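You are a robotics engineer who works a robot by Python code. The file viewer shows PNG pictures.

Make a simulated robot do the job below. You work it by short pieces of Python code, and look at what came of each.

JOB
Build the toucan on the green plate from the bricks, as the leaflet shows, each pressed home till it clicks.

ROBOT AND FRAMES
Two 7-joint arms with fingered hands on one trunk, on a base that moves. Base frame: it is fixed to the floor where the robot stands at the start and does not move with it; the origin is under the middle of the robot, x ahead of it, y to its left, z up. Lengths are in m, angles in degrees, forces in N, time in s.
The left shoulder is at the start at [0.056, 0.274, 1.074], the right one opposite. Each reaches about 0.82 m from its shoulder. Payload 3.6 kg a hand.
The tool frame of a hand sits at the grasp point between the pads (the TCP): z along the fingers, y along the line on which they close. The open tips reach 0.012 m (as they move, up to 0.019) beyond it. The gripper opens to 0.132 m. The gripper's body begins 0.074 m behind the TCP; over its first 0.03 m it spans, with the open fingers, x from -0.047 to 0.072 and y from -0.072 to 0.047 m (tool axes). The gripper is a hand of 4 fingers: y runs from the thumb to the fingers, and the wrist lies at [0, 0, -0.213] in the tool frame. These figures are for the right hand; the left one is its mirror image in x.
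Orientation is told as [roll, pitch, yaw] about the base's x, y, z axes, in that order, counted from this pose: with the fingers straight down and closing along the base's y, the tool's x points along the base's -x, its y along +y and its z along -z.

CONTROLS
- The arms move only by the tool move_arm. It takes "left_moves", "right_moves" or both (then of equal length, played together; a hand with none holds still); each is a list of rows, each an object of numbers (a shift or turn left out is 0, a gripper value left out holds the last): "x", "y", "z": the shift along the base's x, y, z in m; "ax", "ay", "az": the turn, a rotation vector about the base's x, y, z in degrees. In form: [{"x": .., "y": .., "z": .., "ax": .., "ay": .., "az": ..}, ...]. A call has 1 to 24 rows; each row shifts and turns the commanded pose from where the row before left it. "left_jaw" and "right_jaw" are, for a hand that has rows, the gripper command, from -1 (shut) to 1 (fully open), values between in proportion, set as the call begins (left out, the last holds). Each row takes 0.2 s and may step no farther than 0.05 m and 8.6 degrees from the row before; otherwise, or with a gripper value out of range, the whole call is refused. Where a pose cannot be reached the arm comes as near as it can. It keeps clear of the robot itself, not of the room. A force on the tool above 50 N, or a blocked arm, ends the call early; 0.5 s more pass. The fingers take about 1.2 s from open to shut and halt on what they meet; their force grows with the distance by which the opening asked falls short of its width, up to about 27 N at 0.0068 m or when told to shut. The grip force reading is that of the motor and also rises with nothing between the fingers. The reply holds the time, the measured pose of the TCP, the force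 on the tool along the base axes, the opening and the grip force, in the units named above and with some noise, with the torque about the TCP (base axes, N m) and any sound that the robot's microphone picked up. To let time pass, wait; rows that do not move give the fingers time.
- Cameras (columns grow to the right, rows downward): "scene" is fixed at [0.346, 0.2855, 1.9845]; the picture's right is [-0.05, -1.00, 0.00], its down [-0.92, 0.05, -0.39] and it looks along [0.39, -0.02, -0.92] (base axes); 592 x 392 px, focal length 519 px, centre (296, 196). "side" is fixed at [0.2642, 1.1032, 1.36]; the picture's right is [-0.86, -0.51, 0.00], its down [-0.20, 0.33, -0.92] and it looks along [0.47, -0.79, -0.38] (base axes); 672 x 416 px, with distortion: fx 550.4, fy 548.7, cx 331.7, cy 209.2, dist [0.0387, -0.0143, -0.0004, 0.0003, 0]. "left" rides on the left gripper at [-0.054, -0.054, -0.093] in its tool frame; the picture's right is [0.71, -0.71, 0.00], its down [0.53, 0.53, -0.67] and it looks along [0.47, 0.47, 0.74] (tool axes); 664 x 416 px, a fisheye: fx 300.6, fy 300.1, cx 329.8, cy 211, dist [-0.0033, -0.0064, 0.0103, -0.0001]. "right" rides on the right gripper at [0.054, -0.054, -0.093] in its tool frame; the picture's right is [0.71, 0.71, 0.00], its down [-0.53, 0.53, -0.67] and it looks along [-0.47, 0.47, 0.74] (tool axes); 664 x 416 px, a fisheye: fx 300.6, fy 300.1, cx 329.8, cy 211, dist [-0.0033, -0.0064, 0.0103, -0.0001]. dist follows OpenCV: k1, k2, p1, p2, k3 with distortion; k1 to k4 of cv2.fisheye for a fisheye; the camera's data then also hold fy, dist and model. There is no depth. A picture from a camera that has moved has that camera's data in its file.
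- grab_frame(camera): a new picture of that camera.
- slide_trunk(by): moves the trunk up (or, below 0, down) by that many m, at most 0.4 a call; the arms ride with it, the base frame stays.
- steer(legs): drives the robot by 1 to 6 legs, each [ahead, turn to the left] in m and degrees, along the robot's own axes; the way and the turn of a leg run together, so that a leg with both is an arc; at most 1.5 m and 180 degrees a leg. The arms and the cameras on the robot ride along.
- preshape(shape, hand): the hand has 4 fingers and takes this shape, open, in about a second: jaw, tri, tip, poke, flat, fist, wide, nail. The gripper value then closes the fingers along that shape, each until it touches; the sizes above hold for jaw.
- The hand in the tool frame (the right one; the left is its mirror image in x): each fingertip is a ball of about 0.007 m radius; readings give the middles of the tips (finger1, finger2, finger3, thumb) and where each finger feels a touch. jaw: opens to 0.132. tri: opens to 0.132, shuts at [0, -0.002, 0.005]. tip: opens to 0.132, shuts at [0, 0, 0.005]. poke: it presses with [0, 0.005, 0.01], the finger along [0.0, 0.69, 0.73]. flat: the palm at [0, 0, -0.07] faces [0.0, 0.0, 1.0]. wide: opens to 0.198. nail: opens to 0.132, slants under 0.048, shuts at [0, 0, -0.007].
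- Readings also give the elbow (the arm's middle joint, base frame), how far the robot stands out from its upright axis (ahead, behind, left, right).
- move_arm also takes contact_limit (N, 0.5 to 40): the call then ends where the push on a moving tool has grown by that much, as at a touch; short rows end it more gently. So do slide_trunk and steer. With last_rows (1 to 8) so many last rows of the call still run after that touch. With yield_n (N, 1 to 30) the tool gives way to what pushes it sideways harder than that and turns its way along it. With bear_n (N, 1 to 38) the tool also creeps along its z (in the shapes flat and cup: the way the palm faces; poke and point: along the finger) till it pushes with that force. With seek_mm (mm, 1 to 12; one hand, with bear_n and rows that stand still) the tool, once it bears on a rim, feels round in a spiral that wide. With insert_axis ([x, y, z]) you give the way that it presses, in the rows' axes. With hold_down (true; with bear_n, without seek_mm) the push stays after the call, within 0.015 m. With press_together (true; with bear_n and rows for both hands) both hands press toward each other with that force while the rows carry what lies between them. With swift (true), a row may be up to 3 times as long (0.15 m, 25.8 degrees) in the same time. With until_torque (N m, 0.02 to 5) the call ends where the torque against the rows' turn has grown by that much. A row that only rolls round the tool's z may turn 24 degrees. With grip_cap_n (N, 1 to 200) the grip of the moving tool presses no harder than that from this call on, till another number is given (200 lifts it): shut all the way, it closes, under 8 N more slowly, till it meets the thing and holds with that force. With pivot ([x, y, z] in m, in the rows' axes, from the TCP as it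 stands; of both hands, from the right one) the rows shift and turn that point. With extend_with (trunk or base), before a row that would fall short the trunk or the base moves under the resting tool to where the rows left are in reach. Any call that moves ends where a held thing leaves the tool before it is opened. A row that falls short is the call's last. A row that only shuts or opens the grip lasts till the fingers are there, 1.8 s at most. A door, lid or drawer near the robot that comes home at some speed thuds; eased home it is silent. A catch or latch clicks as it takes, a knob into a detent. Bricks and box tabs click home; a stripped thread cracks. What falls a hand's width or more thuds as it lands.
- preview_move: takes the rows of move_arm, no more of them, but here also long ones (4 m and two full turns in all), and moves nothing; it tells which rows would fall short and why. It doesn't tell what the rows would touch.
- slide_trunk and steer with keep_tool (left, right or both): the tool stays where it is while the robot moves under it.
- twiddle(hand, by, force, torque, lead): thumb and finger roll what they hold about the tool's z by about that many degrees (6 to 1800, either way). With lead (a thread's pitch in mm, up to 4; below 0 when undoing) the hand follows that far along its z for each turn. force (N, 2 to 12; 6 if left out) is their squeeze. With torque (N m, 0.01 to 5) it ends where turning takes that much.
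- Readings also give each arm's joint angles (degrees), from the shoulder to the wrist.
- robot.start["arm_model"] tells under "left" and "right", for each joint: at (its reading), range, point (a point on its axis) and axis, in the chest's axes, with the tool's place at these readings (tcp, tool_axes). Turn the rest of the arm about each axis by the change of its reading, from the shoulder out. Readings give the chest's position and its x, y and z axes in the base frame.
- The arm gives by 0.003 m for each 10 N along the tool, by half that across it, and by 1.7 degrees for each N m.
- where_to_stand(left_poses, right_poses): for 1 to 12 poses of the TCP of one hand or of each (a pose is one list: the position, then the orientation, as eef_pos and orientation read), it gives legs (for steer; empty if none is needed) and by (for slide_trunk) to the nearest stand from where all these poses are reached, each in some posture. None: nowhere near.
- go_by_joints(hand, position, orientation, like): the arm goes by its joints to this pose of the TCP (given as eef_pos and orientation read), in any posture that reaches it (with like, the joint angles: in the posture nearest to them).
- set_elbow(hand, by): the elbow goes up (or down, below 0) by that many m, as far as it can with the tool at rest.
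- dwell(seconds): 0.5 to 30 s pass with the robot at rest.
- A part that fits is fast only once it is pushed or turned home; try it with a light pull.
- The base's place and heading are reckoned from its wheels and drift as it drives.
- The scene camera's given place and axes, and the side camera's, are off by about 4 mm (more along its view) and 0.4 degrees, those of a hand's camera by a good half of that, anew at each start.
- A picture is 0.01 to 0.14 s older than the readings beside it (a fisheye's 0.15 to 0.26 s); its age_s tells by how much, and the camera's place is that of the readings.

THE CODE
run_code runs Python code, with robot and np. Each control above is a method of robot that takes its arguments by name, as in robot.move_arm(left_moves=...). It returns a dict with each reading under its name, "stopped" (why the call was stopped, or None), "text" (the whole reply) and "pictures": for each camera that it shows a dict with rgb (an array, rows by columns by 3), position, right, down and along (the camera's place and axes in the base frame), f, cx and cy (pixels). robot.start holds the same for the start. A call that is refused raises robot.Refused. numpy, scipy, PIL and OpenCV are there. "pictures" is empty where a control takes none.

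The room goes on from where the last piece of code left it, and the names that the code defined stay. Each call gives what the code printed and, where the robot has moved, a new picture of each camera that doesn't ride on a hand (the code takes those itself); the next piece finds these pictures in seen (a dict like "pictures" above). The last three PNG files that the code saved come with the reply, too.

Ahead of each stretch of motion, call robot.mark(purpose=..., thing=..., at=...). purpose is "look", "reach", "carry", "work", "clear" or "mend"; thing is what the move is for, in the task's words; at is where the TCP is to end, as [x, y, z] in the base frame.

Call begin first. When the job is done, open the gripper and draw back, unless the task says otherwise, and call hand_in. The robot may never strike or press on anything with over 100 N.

Request:
begin()

```text
The code runs in /workdir/runs/start0.
time: 0.0
left_eef_pos: [0.4199, 0.1922, 1.1558]
left_orientation: [0.1, 0.0, 0.0]
left_ft_force: [0.0, 0.0, -0.2]
left_moment: [0.03, 0.0, -0.01]
left_width: 0.132
left_grasp_force: 0.0
left_shape: jaw
left_fingertips: [[-0.0729, -0.0002, 0.0046], [-0.0007, 0.0727, 0.0052], [0.0736, 0.0, 0.0049], [0.0002, -0.0735, 0.0048]]
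left_joint angles: [117.7, 58.0, -64.1, 87.2, -59.8, 115.2, -25.2]
left_elbow: [0.2904, 0.4112, 1.2342]
right_eef_pos: [0.4036, -0.1118, 1.1759]
right_orientation: [-0.1, 0.1, 0.0]
right_ft_force: [-0.2, 0.3, -0.2]
right_moment: [0.01, -0.01, 0.0]
right_width: 0.132
right_grasp_force: 0.0
right_shape: jaw
right_fingertips: [[0.0723, 0.0001, 0.0046], [-0.0009, 0.0722, 0.0052], [-0.0714, -0.0002, 0.0042], [0.0002, -0.073, 0.0045]]
right_joint angles: [123.1, 46.1, -63.5, 80.4, 121.8, -115.2, -17.6]
right_elbow: [0.3008, -0.3427, 1.2533]
trunk travel left (down, up): [-0.325, 0.351]
robot x, y, heading: [0.0009, 0.0007, 0.1]
stands out: [0.501, 0.25, 0.481, 0.417]
chest position: [0.0174, -0.0001, 1.0483]
chest axes: [[0.9969, 0.0, -0.0788], [0.0, 1.0, 0.0], [0.0788, 0.0, 0.9969]]
at 0 s; pictures: scene, side
```

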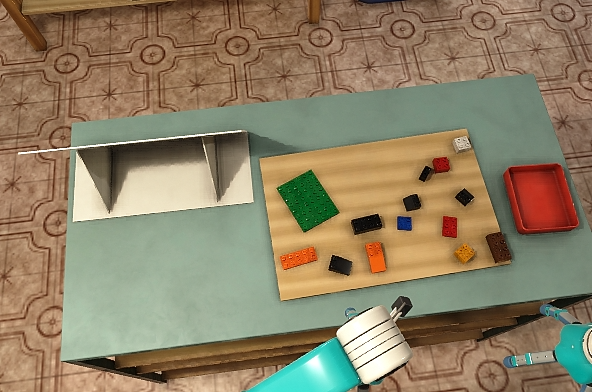

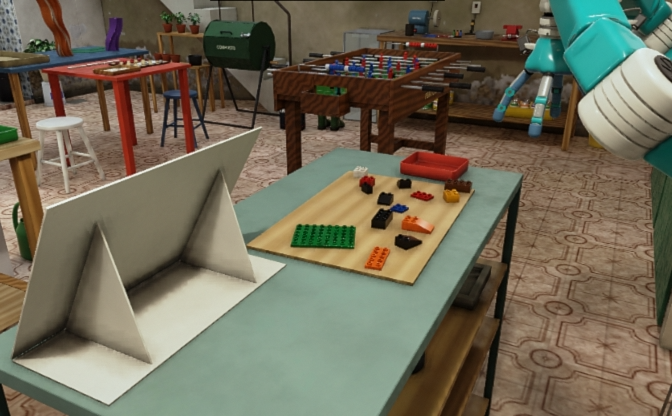

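```python
import numpy as np, cv2
from PIL import Image
print(robot.start.keys())
print(robot.start['text'])
print(robot.start['arm_model'])
P={}
for c in ['scene','side','left','right']:
    r=robot.grab_frame(camera=c)
    p=r['pictures'][c]; P[c]=p
    print(c,{k:v for k,v in p.items() if k!='rgb'})
def up(rgb,box=None,s=3):
    im=Image.fromarray(rgb)
    if box: im=im.crop(box)
    return im.resize((im.width*s,im.height*s),Image.LANCZOS)
up(P['scene']['rgb'],(240,100,592,320),4).save('a.png')
up(P['left']['rgb'],None,2).save('b.png')
up(P['right']['rgb'],None,2).save('c.png')
```

```text
dict_keys(['stopped', 'text', 'time', 'left_eef_pos', 'left_orientation', 'left_ft_force', 'left_moment', 'left_width', 'left_grasp_force', 'left_shape', 'left_fingertips', 'left_joint angles', 'left_elbow', 'right_eef_pos', 'right_orientation', 'right_ft_force', 'right_moment', 'right_width', 'right_grasp_force', 'right_shape', 'right_fingertips', 'right_joint angles', 'right_elbow', 'trunk travel left (down, up)', 'robot x, y, heading', 'stands out', 'chest position', 'chest axes', 'pictures', 'arm_model'])
time: 0.0
left_eef_pos: [0.4199, 0.1922, 1.1558]
left_orientation: [0.1, 0.0, 0.0]
left_ft_force: [0.0, 0.0, -0.2]
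left_moment: [0.03, 0.0, -0.01]
left_width: 0.132
left_grasp_force: 0.0
left_shape: jaw
left_fingertips: [[-0.0729, -0.0002, 0.0046], [-0.0007, 0.0727, 0.0052], [0.0736, 0.0, 0.0049], [0.0002, -0.0735, 0.0048]]
left_joint angles: [117.7, 58.0, -64.1, 87.2, -59.8, 115.2, -25.2]
left_elbow: [0.2904, 0.4112, 1.2342]
right_eef_pos: [0.4036, -0.1118, 1.1759]
right_orientation: [-0.1, 0.1, 0.0]
right_ft_force: [-0.2, 0.3, -0.2]
right_moment: [0.01, -0.01, 0.0]
right_width: 0.132
right_grasp_force: 0.0
right_shape: jaw
right_fingertips: [[0.0723, 0.0001, 0.0046], [-0.0009, 0.0722, 0.0052], [-0.0714, -0.0002, 0.0042], [0.0002, -0.073, 0.0045]]
right_joint angles: [123.1, 46.1, -63.5, 80.4, 121.8, -115.2, -17.6]
right_elbow: [0.3008, -0.3427, 1.2533]
trunk travel left (down, up): [-0.325, 0.351]
robot x, y, heading: [0.0009, 0.0007, 0.1]
stands out: [0.501, 0.25, 0.481, 0.417]
chest position: [0.0174, -0.0001, 1.0483]
chest axes: [[0.9969, 0.0, -0.0788], [0.0, 1.0, 0.0], [0.0788, 0.0, 0.9969]]
{'left': {'at': [117.67, 57.99, -64.1, 87.16, -59.84, 115.22, -25.17], 'range': [[-66.0, 170.0], [-23.0, 147.0], [-147.0, 147.0], [2.0, 144.0], [-164.0, 164.0], [-115.0, 115.0], [-172.0, 172.0]], 'point': [[0.0189, 0.2146, 0.0014], [0.0367, 0.2739, 0.0296], [0.0994, 0.3226, 0.0792], [0.2549, 0.4116, 0.2073], [0.3062, 0.3525, 0.2641], [0.3748, 0.1922, 0.3532], [0.3792, 0.1922, 0.2984]], 'axis': [[0.0003, -0.9553, -0.2955], [-0.4652, -0.2617, 0.8456], [-0.6699, -0.5204, -0.5296], [0.6712, -0.1196, -0.7316], [-0.3502, 0.8186, -0.4552], [0.9021, 0.4256, 0.0713], [-0.0788, 0.0001, 0.9969]], 'slides': [False, False, False, False, False, False, False], 'tcp': [0.3916, 0.1922, 0.141], 'tool_axes': [[-0.9969, -0.0003, -0.0788], [-0.0003, 1.0, -0.0001], [0.0788, -0.0001, -0.9969]]}, 'right': {'at': [123.1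, 46.07, -63.5, 80.38, 121.75, -115.22, -17.6], 'range': [[-66.0, 170.0], [-23.0, 147.0], [-147.0, 147.0], [2.0, 144.0], [-164.0, 164.0], [-115.0, 115.0], [-172.0, 172.0]], 'point': [[0.0189, -0.2146, 0.0014], [0.0357, -0.2734, 0.0311], [0.1043, -0.3034, 0.0873], [0.2678, -0.3462, 0.2287], [0.3103, -0.2805, 0.2854], [0.3571, -0.1116, 0.3728], [0.3614, -0.1116, 0.318]], 'axis': [[-0.0003, -0.9553, 0.2955], [0.5469, -0.2475, -0.7998], [0.7329, -0.3201, 0.6003], [-0.67, -0.1864, 0.7186], [0.2389, 0.8623, 0.4465], [0.9503, -0.3022, 0.0752], [0.0789, 0.0001, -0.9969]], 'slides': [False, False, False, False, False, False, False], 'tcp': [0.3739, -0.1116, 0.1606], 'tool_axes': [[-0.9969, -0.0002, -0.0789], [-0.0002, 1.0, 0.0], [0.0789, 0.0001, -0.9969]]}}
scene {'position': array([0.346 , 0.2855, 1.9845]), 'right': array([-0.0493, -0.9988,  0.    ]), 'down': array([-0.9193,  0.0454, -0.3909]), 'along': array([ 0.3904, -0.0193, -0.9204]), 'f': 518.6, 'cx': 296.0, 'cy': 196.0, 'age_s': 0.137}
side {'position': array([0.2642, 1.1032, 1.36  ]), 'right': array([-0.858 , -0.5136,  0.    ]), 'down': array([-0.1971,  0.3293, -0.9234]), 'along': array([ 0.4743, -0.7923, -0.3838]), 'f': 550.4, 'cx': 331.7, 'cy': 209.2, 'fy': 548.7, 'dist': array([ 0.0387, -0.0143, -0.0004,  0.0003,  0.    ]), 'model': 'radial', 'age_s': 0.125}
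left {'position': array([0.4738, 0.1398, 1.2487]), 'right': array([-0.7067, -0.7075, -0.0008]), 'down': array([-0.5265,  0.5251,  0.6686]), 'along': array([-0.4726,  0.4729, -0.7437]), 'f': 300.6, 'cx': 329.8, 'cy': 211.0, 'fy': 300.1, 'dist': array([-0.0033, -0.0064,  0.0103, -0.0001]), 'model': 'fisheye', 'age_s': 0.191}
right {'position': array([ 0.3515, -0.1645,  1.2688]), 'right': array([-0.7078,  0.7063,  0.0009]), 'down': array([0.5257, 0.5261, 0.6684]), 'along': array([ 0.4717,  0.4737, -0.7438]), 'f': 300.6, 'cx': 329.8, 'cy': 211.0, 'fy': 300.1, 'dist': array([-0.0033, -0.0064,  0.0103, -0.0001]), 'model': 'fisheye', 'age_s': 0.211}
at 0 s; pictures: a.png, b.png, c.png
```

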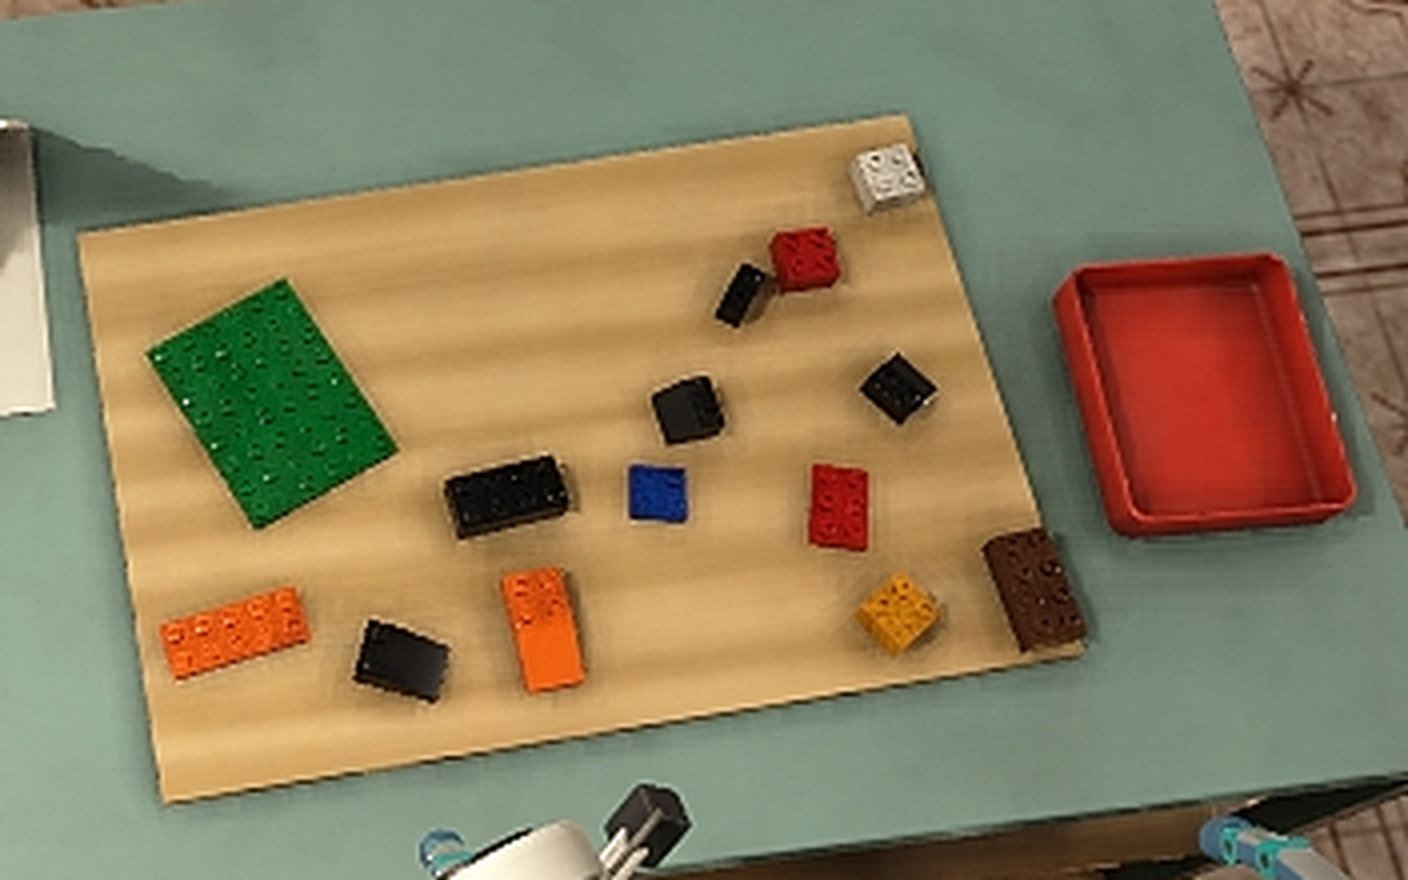

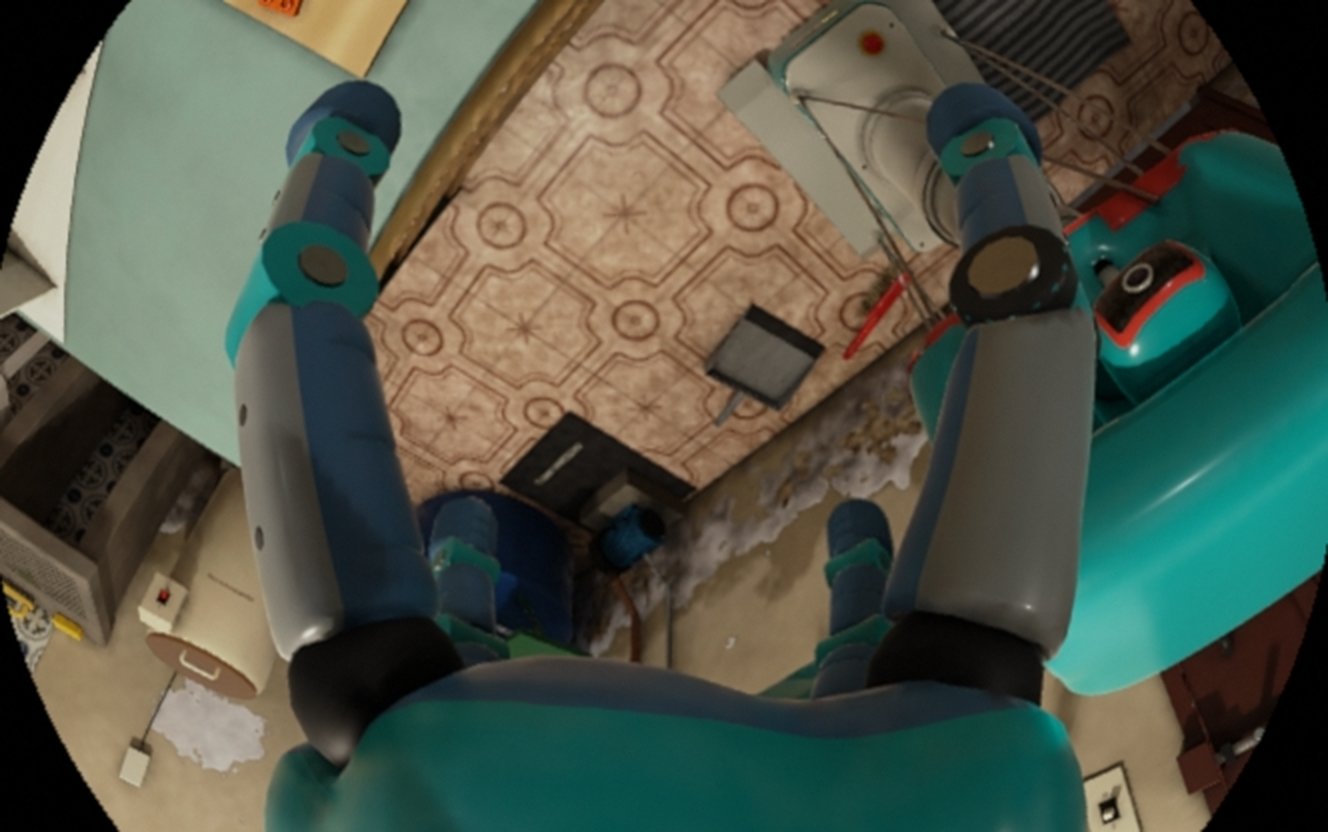

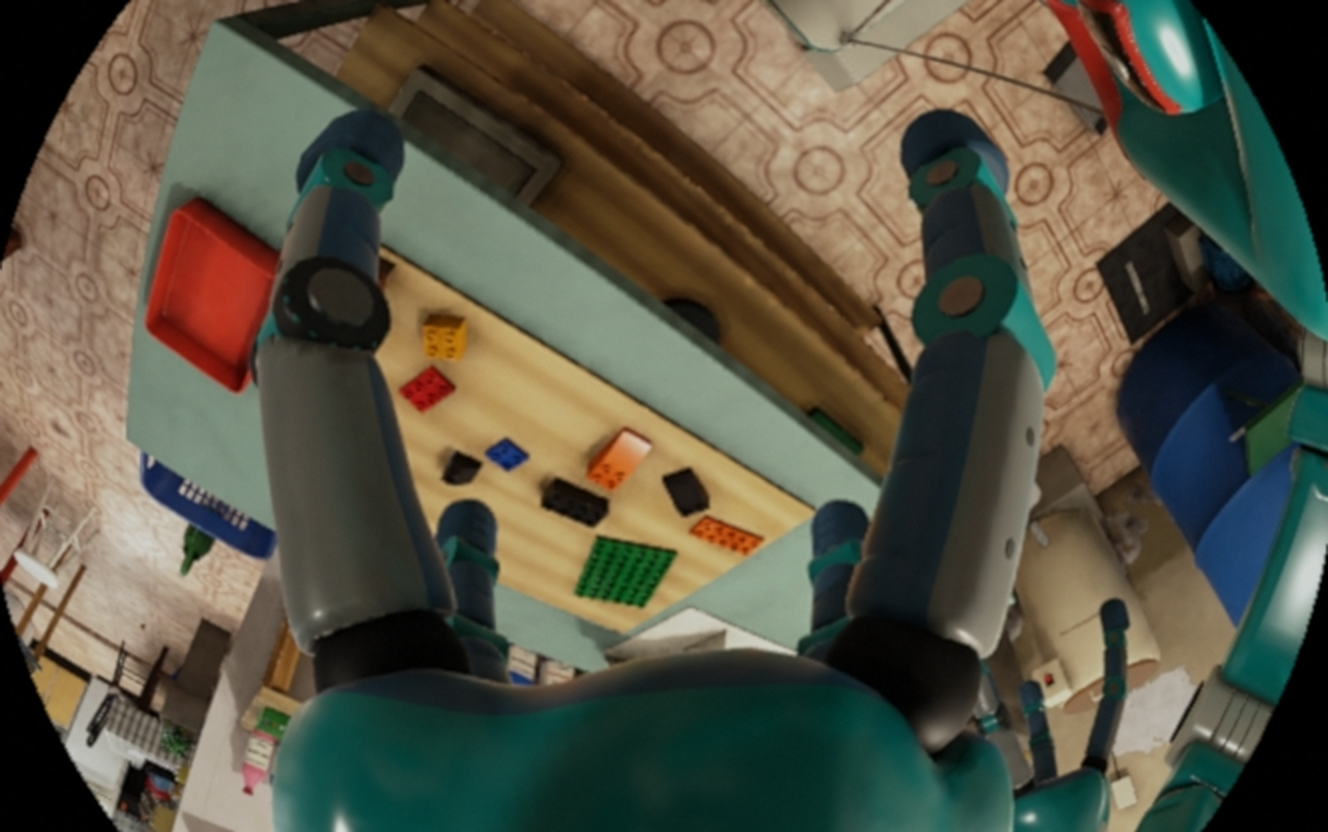

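```python
def ray(p,u,v):
    f=p['f']; fy=p.get('fy',f)
    K=np.array([[f,0,p['cx']],[0,fy,p['cy']],[0,0,1.]])
    pt=np.array([[[u,v]]],float)
    m=p.get('model')
    if m=='fisheye':
        xd=(u-p['cx'])/f; yd=(v-p['cy'])/fy
        td=np.hypot(xd,yd); k=p['dist']; t=td
        for i in range(20):
            t=td/(1+k[0]*t**2+k[1]*t**4+k[2]*t**6+k[3]*t**8)
        s=np.sin(t)/max(td,1e-12)
        d=xd*s*p['right']+yd*s*p['down']+np.cos(t)*p['along']
        return d/np.linalg.norm(d)
    elif m=='radial':
        x,y=cv2.undistortPoints(pt,K,np.array(p['dist']))[0,0]
    else:
        x,y=(u-p['cx'])/f,(v-p['cy'])/fy
    d=x*p['right']+y*p['down']+p['along']
    return d/np.linalg.norm(d)
def proj(p,X):
    X=np.atleast_2d(np.array(X,float))-p['position']
    x=X@p['right']; y=X@p['down']; z=X@p['along']
    f=p['f']; fy=p.get('fy',f); m=p.get('model')
    if m=='fisheye':
        r=np.hypot(x,y); t=np.arctan2(r,z); k=p['dist']
        td=t*(1+k[0]*t**2+k[1]*t**4+k[2]*t**6+k[3]*t**8)
        s=td/np.maximum(r,1e-12)
        return np.stack([p['cx']+f*x*s,p['cy']+fy*y*s],1)
    x=x/z;y=y/z
    if m=='radial':
        k1,k2,p1,p2,k3=p['dist']; r2=x*x+y*y; c=1+k1*r2+k2*r2**2+k3*r2**3
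        x,y=x*c+2*p1*x*y+p2*(r2+2*x*x),y*c+p1*(r2+2*y*y)+2*p2*x*y
    return np.stack([p['cx']+f*x,p['cy']+fy*y],1)
def onz(p,u,v,z):
    d=ray(p,u,v); return p['position']+d*(z-p['position'][2])/d[2]
def tri(obs):
    A=np.zeros((3,3));b=np.zeros(3)
    for p,u,v in obs:
        d=ray(p,u,v); M=np.eye(3)-np.outer(d,d); A+=M; b+=M@p['position']
    X=np.linalg.solve(A,b)
    return X,[np.round(proj(p,X)[0]-[u,v],1) for p,u,v in obs]
np.set_printoptions(precision=4,suppress=True,linewidth=160)
sc,sd=P['scene'],P['side']
for n,a,b in [('board near-left',(281,300),(413,283)),('board far-left',(260,158),(246,246)),('board far right',(467,129),(348,172)),('board near right',(511,263),(475,189)),
 ('stand top right',(247,131),(262,128)),('stand top left',(18,153),(20,202)),('stand base near right',(254,203),(286,264)),('stand base near left',(73,222),(109,404)),('table near right',(592,292),(523,174))]:
    print(n,tri([(sc,*a),(sd,*b)]))
up(sd['rgb'],(220,140,540,320),4).save('a.png')
up(sd['rgb'],(0,100,336,416),3).save('b.png')
up(sc['rgb'],(0,100,296,260),4).save('c.png')
```

```text
board near-left (array([0.5765, 0.3061, 0.8687]), [array([0.2, 0.6]), array([-0.7, -0.2])])
board far-left (array([0.9208, 0.3431, 0.8696]), [array([0.3, 0.6]), array([-0.8, -0.4])])
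board far right (array([ 0.9762, -0.1702,  0.8676]), [array([0.4, 0.9]), array([-0.8, -0.3])])
board near right (array([ 0.6295, -0.2048,  0.8722]), [array([0.7, 1.9]), array([-1.7, -0.4])])
stand top right (array([0.8529, 0.3549, 1.121 ]), [array([-0.3, -0.6]), array([0.6, 0.3])])
stand top left (array([0.8323, 0.7908, 1.1289]), [array([-5.4, -5. ]), array([11.7,  5.8])])
stand base near right (array([0.8079, 0.3609, 0.867 ]), [array([-0.1, -0.3]), array([0.4, 0.2])])
stand base near left (array([0.7817, 0.7765, 0.8682]), [array([-0.4, -0.6]), array([1.3, 0.5])])
table near right (array([ 0.5525, -0.3615,  0.8801]), [array([1.3, 3.3]), array([-2.8, -0.6])])
at 0 s; pictures: a.png, b.png, c.png
```

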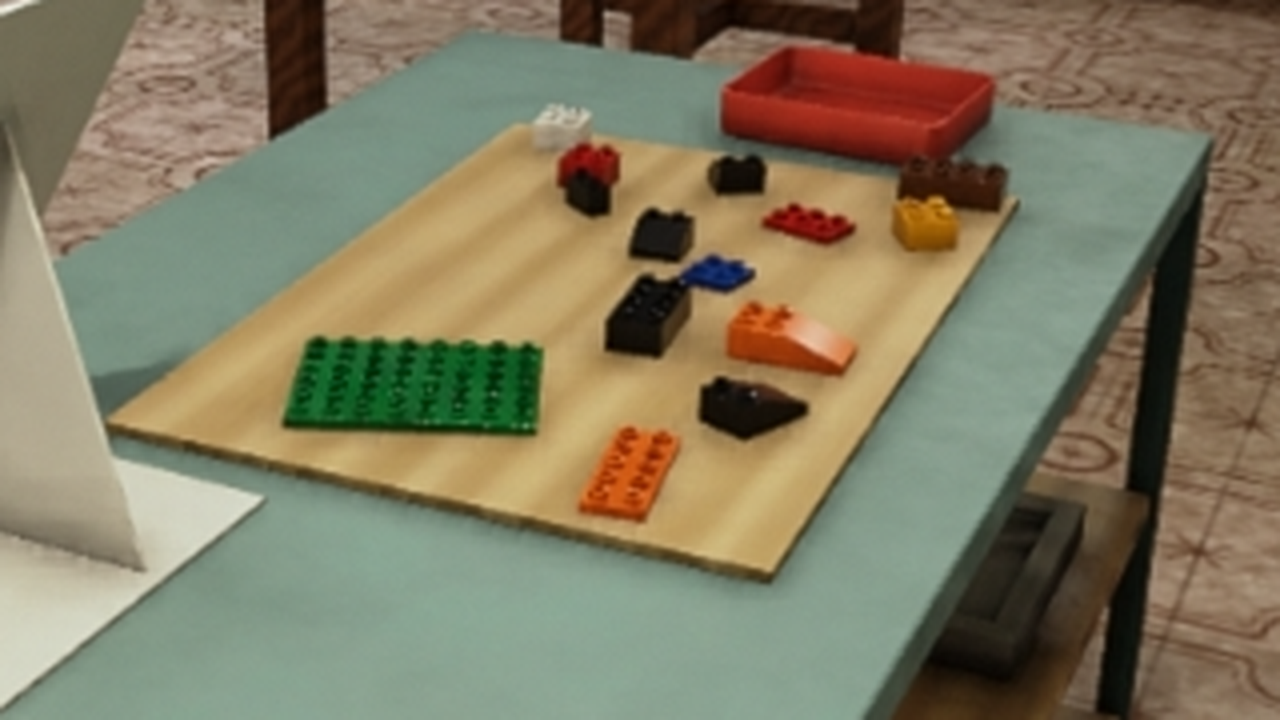

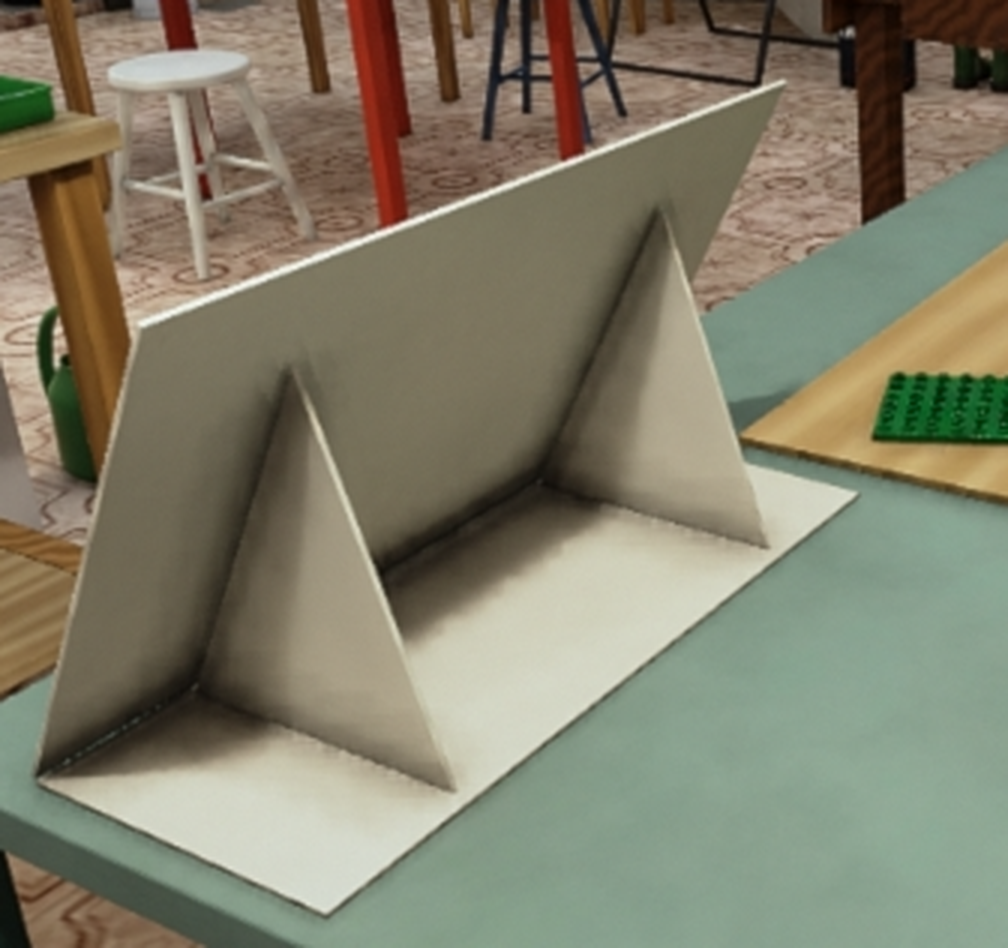

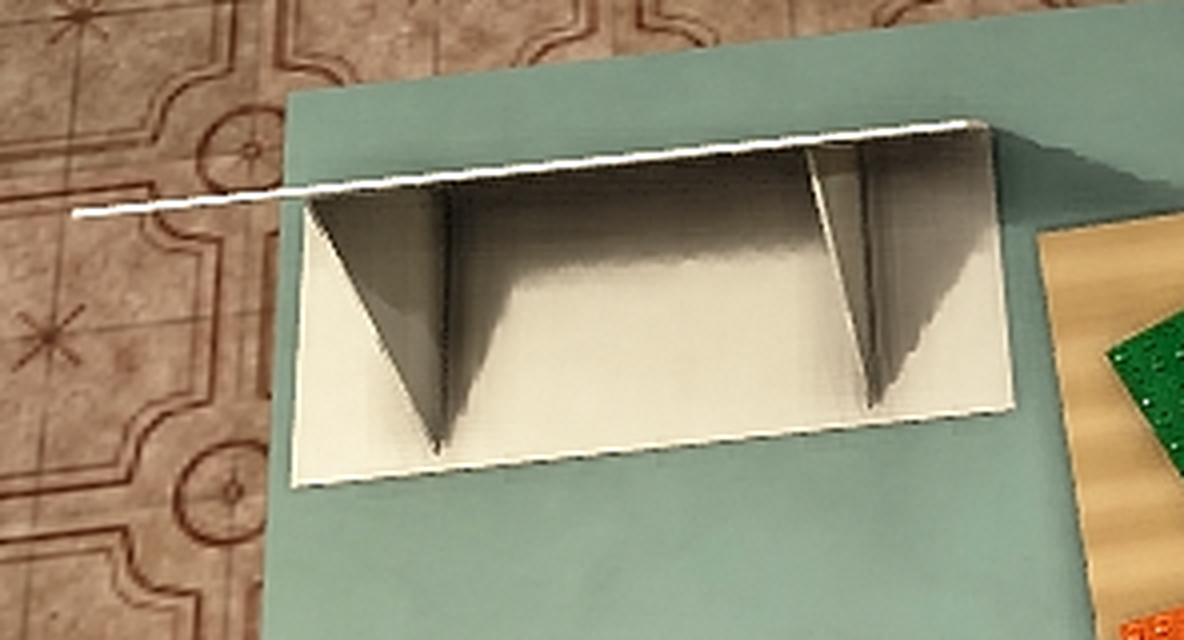

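```python
from scipy.spatial.transform import Rotation as Rot
zt=0.864
for n,uv in [('tab near left',(61,361)),('tab far left',(72,123)),('tab far right',(535,73)),('near edge r',(590,293))]:
    print(n,onz(sc,*uv,zt))
for n,uv in [('leg other',(42,50)),('leg other 2',(314,23)),('blue',(375,3))]:
    print(n,onz(sc,*uv,0))
print('stand bottom far left',tri([(sc,77,150),(sd,13,359)]), 'top left',tri([(sc,18,153),(sd,46,208)]))
for uv in [(720/2,97/2),(872/2,258/2),(770/2,70/2),(930/2,255/2)]:
    print('base L',[onz(P['left'],*uv,z) for z in (0,0.1,0.25)])
print(tri([(P['left'],800/2,95/2),(P['right'],845/2,40/2)]))
print(tri([(P['left'],720/2,97/2),(P['right'],838/2,90/2)]))
R0=np.diag([-1.,1,-1])
def Rof(o): return Rot.from_euler('xyz',o,degrees=True).as_matrix()@R0
def oof(R): return Rot.from_matrix(R@R0.T).as_euler('xyz',degrees=True)
for h in ['left','right']:
    pass
print(robot.where_to_stand(left_poses=[[0.8,0.26,0.9,0,0,0]],right_poses=[[0.93,-0.15,0.89,0,0,0],[0.65,-0.18,0.89,0,0,0],[0.8,0.26,0.9,0,0,0]]))
print(robot.where_to_stand(left_poses=[[1.0,0.57,1.15,0,-45,45]]))
print(robot.where_to_stand(left_poses=[[1.1,0.57,1.15,0,-45,0]]))
print(robot.preview_move(left_moves=[{'x':0.4,'y':0.1,'z':-0.2}]))
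```

```text
tab near left [0.475  0.7657 0.864 ]
tab far left [1.0466 0.8108 0.864 ]
tab far right [ 1.1389 -0.3784  0.864 ]
near edge r [ 0.5609 -0.3653  0.864 ]
leg other [ 1.995   1.4049 -0.    ]
leg other 2 [2.0928 0.1119 0.    ]
blue [ 2.2027 -0.1968  0.    ]
stand bottom far left (array([0.9661, 0.7869, 0.8717]), [array([-0.3, -0.4]), array([0.8, 0.3])]) top left (array([0.8225, 0.7807, 1.1269]), [array([-0.2, -0.2]), array([0.4, 0.2])])
base L [array([0.2199, 0.2224, 0.    ]), array([0.2402, 0.2158, 0.1   ]), array([0.2707, 0.2059, 0.25  ])]
base L [array([-0.3048,  0.2071,  0.    ]), array([-0.2424,  0.2017,  0.1   ]), array([-0.1489,  0.1936,  0.25  ])]
base L [array([0.1952, 0.1074, 0.    ]), array([0.2175, 0.11  , 0.1   ]), array([0.251 , 0.1139, 0.25  ])]
base L [array([-0.3967,  0.086 ,  0.    ]), array([-0.327 ,  0.0903,  0.1   ]), array([-0.2224,  0.0968,  0.25  ])]
(array([0.1896, 0.1038, 0.2548]), [array([-0.2, -0.6]), array([ 0.7, -0.1])])
(array([0.2415, 0.2152, 0.0984]), [array([-0.2, -0.4]), array([ 0.4, -0.1])])
{'stopped': None, 'text': 'legs: None\nby: None', 'legs': None, 'by': None, 'pictures': {}}
{'stopped': None, 'text': 'legs: [[0.0, 63.4], [0.3354, 0.0], [0.0, -123.4]]\nby: 0.2', 'legs': [[0.0, 63.4], [0.3354, 0.0], [0.0, -123.4]], 'by': 0.2, 'pictures': {}}
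{'stopped': None, 'text': 'legs: [[0.0, 66.8], [0.5712, 0.0], [0.0, -156.8]]\nby: 0.1', 'legs': [[0.0, 66.8], [0.5712, 0.0], [0.0, -156.8]], 'by': 0.1, 'pictures': {}}
{'stopped': None, 'text': 'left hand would fall short: row 1 (row 1: the arm is stretched; short by 0.217 m and 0.0 degrees; no clear posture reaches the last pose from here; it does with the base 0.3 m ahead and 0.0 to the left; with extend_with the robot looks for a place from which the rows are in reach)\nleft fingertips at the last pose, as now bent (base frame): [[0.892, 0.292, 0.952], [0.819, 0.365, 0.952], [0.746, 0.292, 0.952], [0.819, 0.219, 0.952]]', 'left hand would fall short': 'row 1 (row 1: the arm is stretched; short by 0.217 m and 0.0 degrees; no clear posture reaches the last pose from here; it does with the base 0.3 m ahead and 0.0 to the left; with extend_with the robot looks for a place from which the rows are in reach)', 'left fingertips at the last pose, as now bent (base frame)': [[0.892, 0.292, 0.952], [0.819, 0.365, 0.952], [0.746, 0.292, 0.952], [0.819, 0.219, 0.952]], 'pictures': {}}
at 0 s; pictures: scene, side
```

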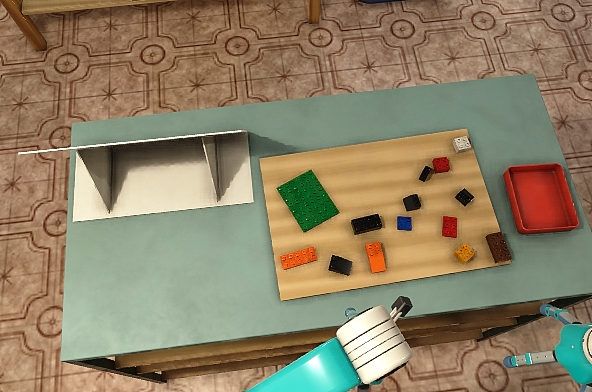

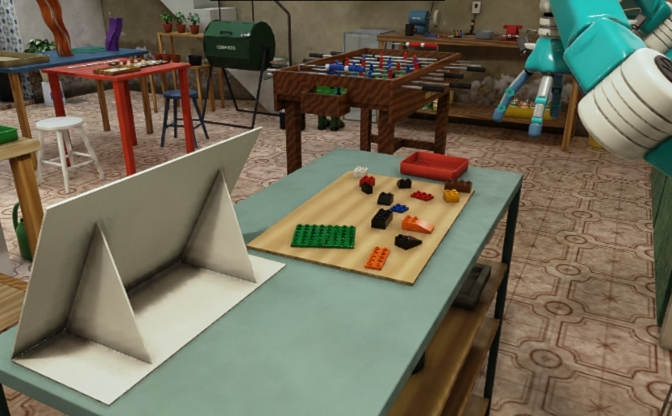

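```python
L=P['left'];Rr=P['right']
for n,uv in [('dustpan',(752,307)),('dustpan',(825,350)),('dustpan',(780,408)),('dustpan',(706,370)),('dust handle',(718,424)),('mat',(570,412)),('mat',(503,483)),('mat',(697,492)),('wall',(700,492)),('wall',(850,385)),('broom',(848,356)),('broom',(905,280)),('rug',(1010,118)),('rug',(1128,45)),('rug',(940,0)),('wall2',(1100,165)),('wall3',(1230,72)),('barrel',(470,490)),('barrel',(420,510))]:
    print(n,onz(L,uv[0]/2,uv[1]/2,0))
def floor_map(ps,z=0,x0=-1.0,x1=2.2,y0=-1.2,y1=1.8,res=0.004):
    xs=np.arange(x1,x0,-res); ys=np.arange(y1,y0,-res)
    X,Y=np.meshgrid(xs,ys,indexing='ij')
    pts=np.stack([X.ravel(),Y.ravel(),np.full(X.size,z)],1)
    outs=[]
    for p in ps:
        uv=proj(p,pts).reshape(X.shape+(2,)).astype(np.float32)
        front=((pts-p['position'])@p['along']).reshape(X.shape)>0
        o=cv2.remap(p['rgb'],uv[...,0],uv[...,1],cv2.INTER_CUBIC); o[~front]=0
        outs.append(o)
    return outs
o=floor_map([L,Rr])
im=np.concatenate(o,1).copy()
for k in range(2):
    for x in np.arange(-1,2.2,0.5):
        r=int((2.2-x)/0.004); cv2.line(im,(k*750,r),(k*750+750,r),(255,255,0),1); cv2.putText(im,'%.1f'%x,(k*750,r),0,0.5,(255,255,0))
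    for y in np.arange(-1,1.8,0.5):
        c=k*750+int((1.8-y)/0.004); cv2.line(im,(c,0),(c,800),(255,255,0),1); cv2.putText(im,'%.1f'%y,(c,15),0,0.5,(255,255,0))
Image.fromarray(im).save('a.png')
AM=robot.start['arm_model']
def fk(h,q):
    m=AM[h]; T=np.eye(4); pts=[]
    for i in range(7):
        a=np.array(m['axis'][i]); a/=np.linalg.norm(a); p=np.array(m['point'][i])
        pts.append(T[:3,:3]@p+T[:3,3])
        Ri=Rot.from_rotvec(a*np.radians(q[i]-m['at'][i])).as_matrix()
        Ti=np.eye(4);Ti[:3,:3]=Ri;Ti[:3,3]=p-Ri@p
        T=T@Ti
    return T[:3,:3]@np.array(m['tcp'])+T[:3,3], T[:3,:3]@np.array(m['tool_axes']).T, pts
print(fk('left',AM['left']['at']))
for pose in [[0.93,-0.15,0.89,0,0,0],[0.9,-0.1,0.89,0,0,0],[0.8,0.23,0.89,0,0,0]]:
    print(pose,robot.where_to_stand(right_poses=[pose])['text'])
print(robot.where_to_stand(left_poses=[[0.8,0.23,0.89,0,0,0]])['text'])
print(robot.where_to_stand(left_poses=[[0.8,0.23,0.89,0,0,0]],right_poses=[[0.8,0.23,0.89,0,0,0]])['text'])
```

```text
dustpan [-0.2122  0.5099  0.    ]
dustpan [-0.4446  0.4527  0.    ]
dustpan [-0.5184  0.6606  0.    ]
dustpan [-0.276   0.7196  0.    ]
dust handle [-0.441  0.823  0.   ]
mat [-0.1178  1.0833  0.    ]
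mat [-0.1536  1.4688  0.    ]
mat [-0.6121  1.0599  0.    ]
wall [-0.6189  1.0533  0.    ]
wall [-0.5912  0.4685  0.    ]
broom [-0.5042  0.4177  0.    ]
broom [-0.413   0.1749  0.    ]
rug [-0.225  -0.2705  0.    ]
rug [-0.2538 -0.6628  0.    ]
rug [ 0.0932 -0.2801  0.    ]
wall2 [-0.4829 -0.4402  0.    ]
wall3 [-0.4987 -0.9703  0.    ]
barrel [-0.0952  1.5802  0.    ]
barrel [-0.024   1.8117  0.    ]
(array([0.3916, 0.1922, 0.141 ]), array([[-0.9969, -0.0003,  0.0788],
       [-0.0003,  1.    , -0.0001],
       [-0.0788, -0.0001, -0.9969]]), [array([0.0189, 0.2146, 0.0014]), array([0.0367, 0.2739, 0.0296]), array([0.0994, 0.3226, 0.0792]), array([0.2549, 0.4116, 0.2073]), array([0.3062, 0.3525, 0.2641]), array([0.3748, 0.1922, 0.3532]), array([0.3792, 0.1922, 0.2984])])
[0.93, -0.15, 0.89, 0, 0, 0] legs: [[0.225, 0.0], [0.0, 90.0]]
by: 0.0
[0.9, -0.1, 0.89, 0, 0, 0] legs: [[0.15, 0.0], [0.0, 60.0]]
by: 0.0
[0.8, 0.23, 0.89, 0, 0, 0] legs: [[0.0, 63.4], [0.3354, 0.0], [0.0, -33.4]]
by: 0.0
legs: [[0.15, 0.0], [0.0, -30.0]]
by: 0.0
legs: None
by: None
at 0 s; pictures: scene, side, a.png
```

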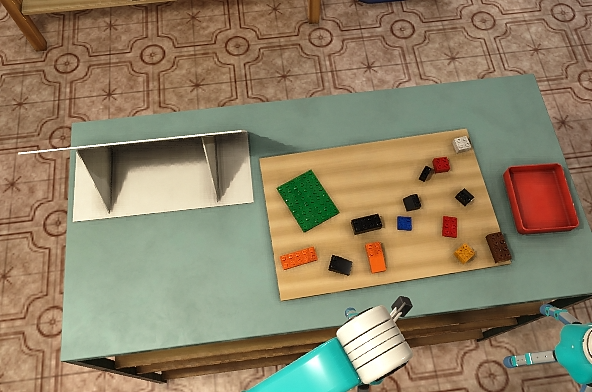

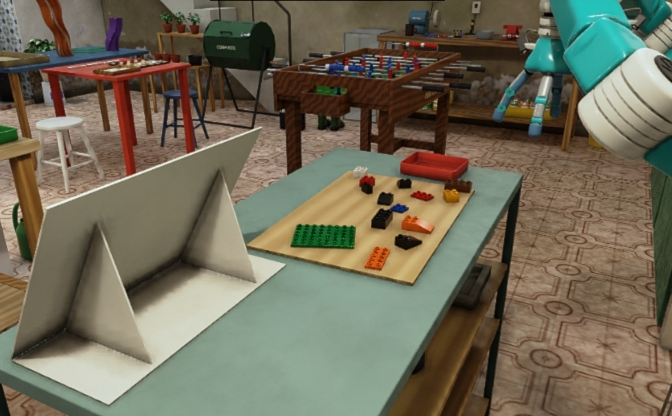

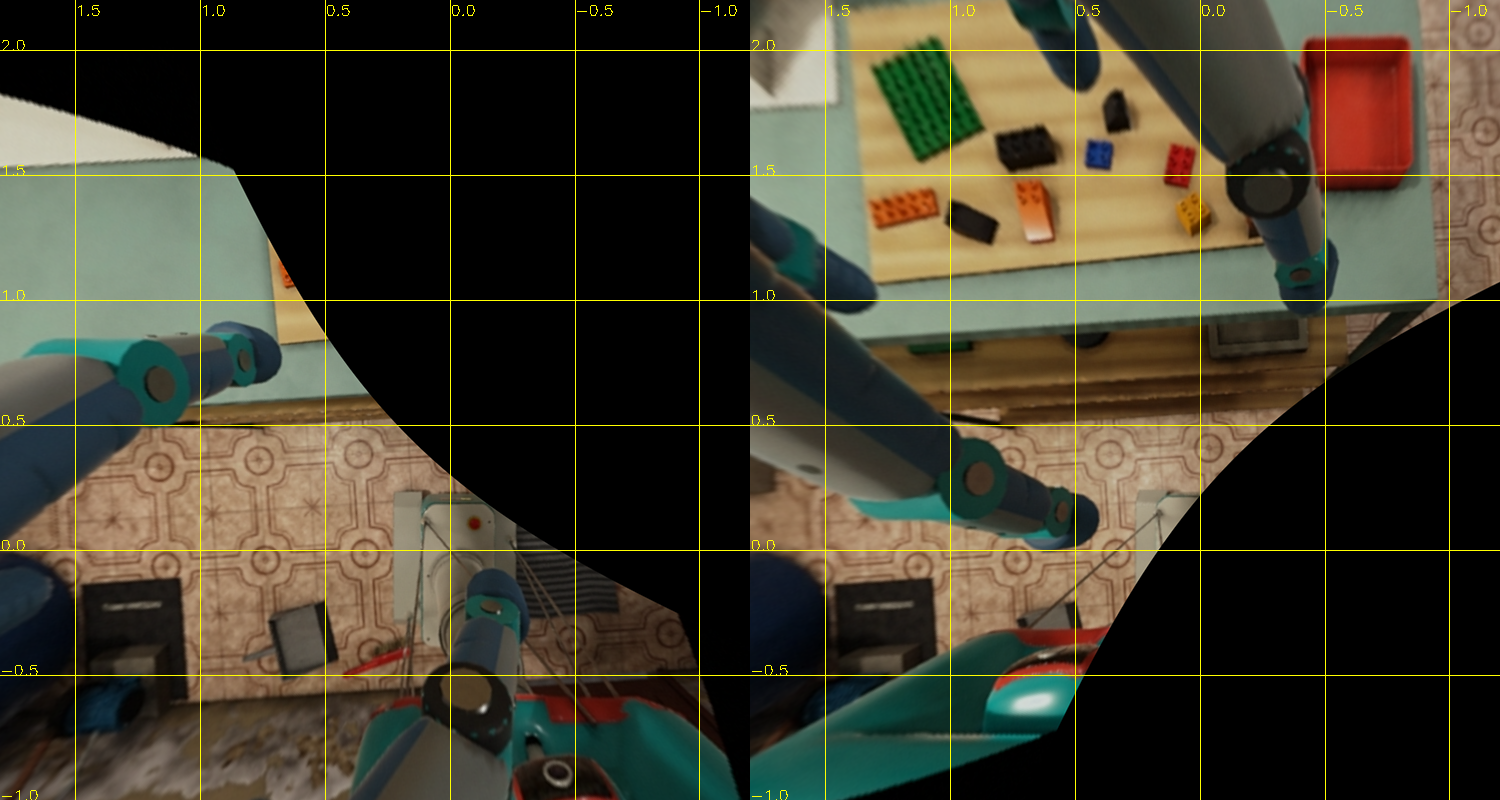

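```python
def show(r,keys=None):
    t=r['text'].split('\n')
    skip=('left_',) 
    print('\n'.join(l for l in t if not l.startswith(skip)))
robot.mark(purpose='look',thing='leaflet',at=[1.02,0.57,1.2])
r=robot.steer(legs=[[0.1396,62],[0.4467,32.4]])
print(r['text'])
if not r['stopped']:
    r=robot.slide_trunk(by=0.28)
    print(r['text'])
```

```text
time: 8.1
left_eef_pos: [0.2119, 0.5009, 1.1549]
left_orientation: [0.1, 0.1, 58.1]
left_ft_force: [0.5, -0.6, -0.5]
left_moment: [0.02, 0.0, 0.03]
left_width: 0.132
left_grasp_force: 0.1
left_shape: jaw
left_fingertips: [[-0.0729, -0.0002, 0.0046], [-0.0007, 0.0727, 0.0052], [0.0736, 0.0, 0.0049], [0.0002, -0.0735, 0.0048]]
left_joint angles: [117.5, 58.2, -64.1, 87.3, -59.8, 115.2, -25.3]
left_elbow: [-0.0449, 0.5024, 1.2372]
right_eef_pos: [0.4615, 0.3244, 1.1758]
right_orientation: [0.1, 0.1, 58.1]
right_ft_force: [0.1, 1.0, 0.2]
right_moment: [-0.01, -0.02, -0.02]
right_width: 0.132
right_grasp_force: 0.2
right_shape: jaw
right_fingertips: [[0.0723, 0.0001, 0.0046], [-0.0009, 0.0722, 0.0052], [-0.0714, -0.0002, 0.0042], [0.0002, -0.073, 0.0045]]
right_joint angles: [123.1, 45.9, -63.5, 80.3, 121.7, -115.2, -17.5]
right_elbow: [0.609, 0.1143, 1.2529]
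trunk travel left (down, up): [-0.325, 0.351]
robot x, y, heading: [0.1552, 0.0441, 58.2]
stands out: [0.501, 0.261, 0.482, 0.416]
chest position: [0.1643, 0.0565, 1.0471]
chest axes: [[0.5276, 0.8458, -0.0788], [-0.8485, 0.5292, 0.0], [0.0417, 0.0668, 0.9969]]
stops so far: 1
stopped in leg 1: the robot was blocked (the scanner: something stands in an arm's way); the commanded pose is now the measured one
at 8 s; pictures: scene, side
```

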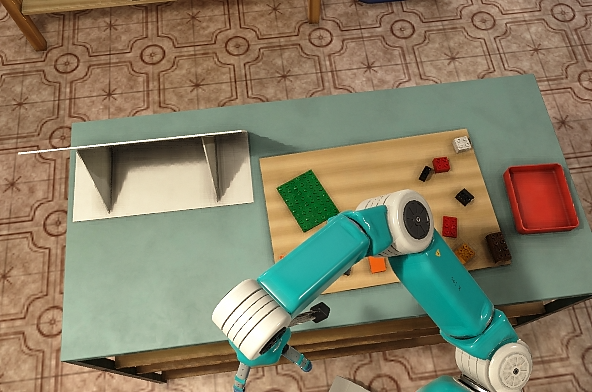

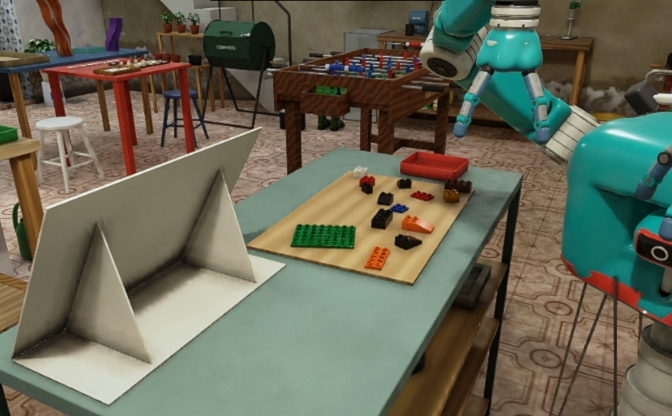

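```python
def grab(c):
    return robot.grab_frame(camera=c)['pictures'][c]
L1=grab('left');R1=grab('right');S1=grab('scene');D1=grab('side')
up(L1['rgb'],None,2).save('a.png');up(R1['rgb'],None,2).save('b.png')
im=S1['rgb'].copy()
for k in ['right_eef_pos','right_elbow']:
    u,v=proj(S1,r[k])[0]; cv2.circle(im,(int(u),int(v)),3,(255,0,0),-1)
u,v=proj(S1,R1['position'])[0]; cv2.circle(im,(int(u),int(v)),3,(255,255,0),-1)
im2=D1['rgb'].copy()
for k in ['right_eef_pos','right_elbow']:
    u,v=proj(D1,r[k])[0]; cv2.circle(im2,(int(u),int(v)),3,(255,0,0),-1)
can=np.zeros((416,592+672,3),np.uint8);can[:392,:592]=im;can[:,592:]=im2
Image.fromarray(can).save('c.png')
```

```text
at 8 s; pictures: a.png, b.png, c.png
```

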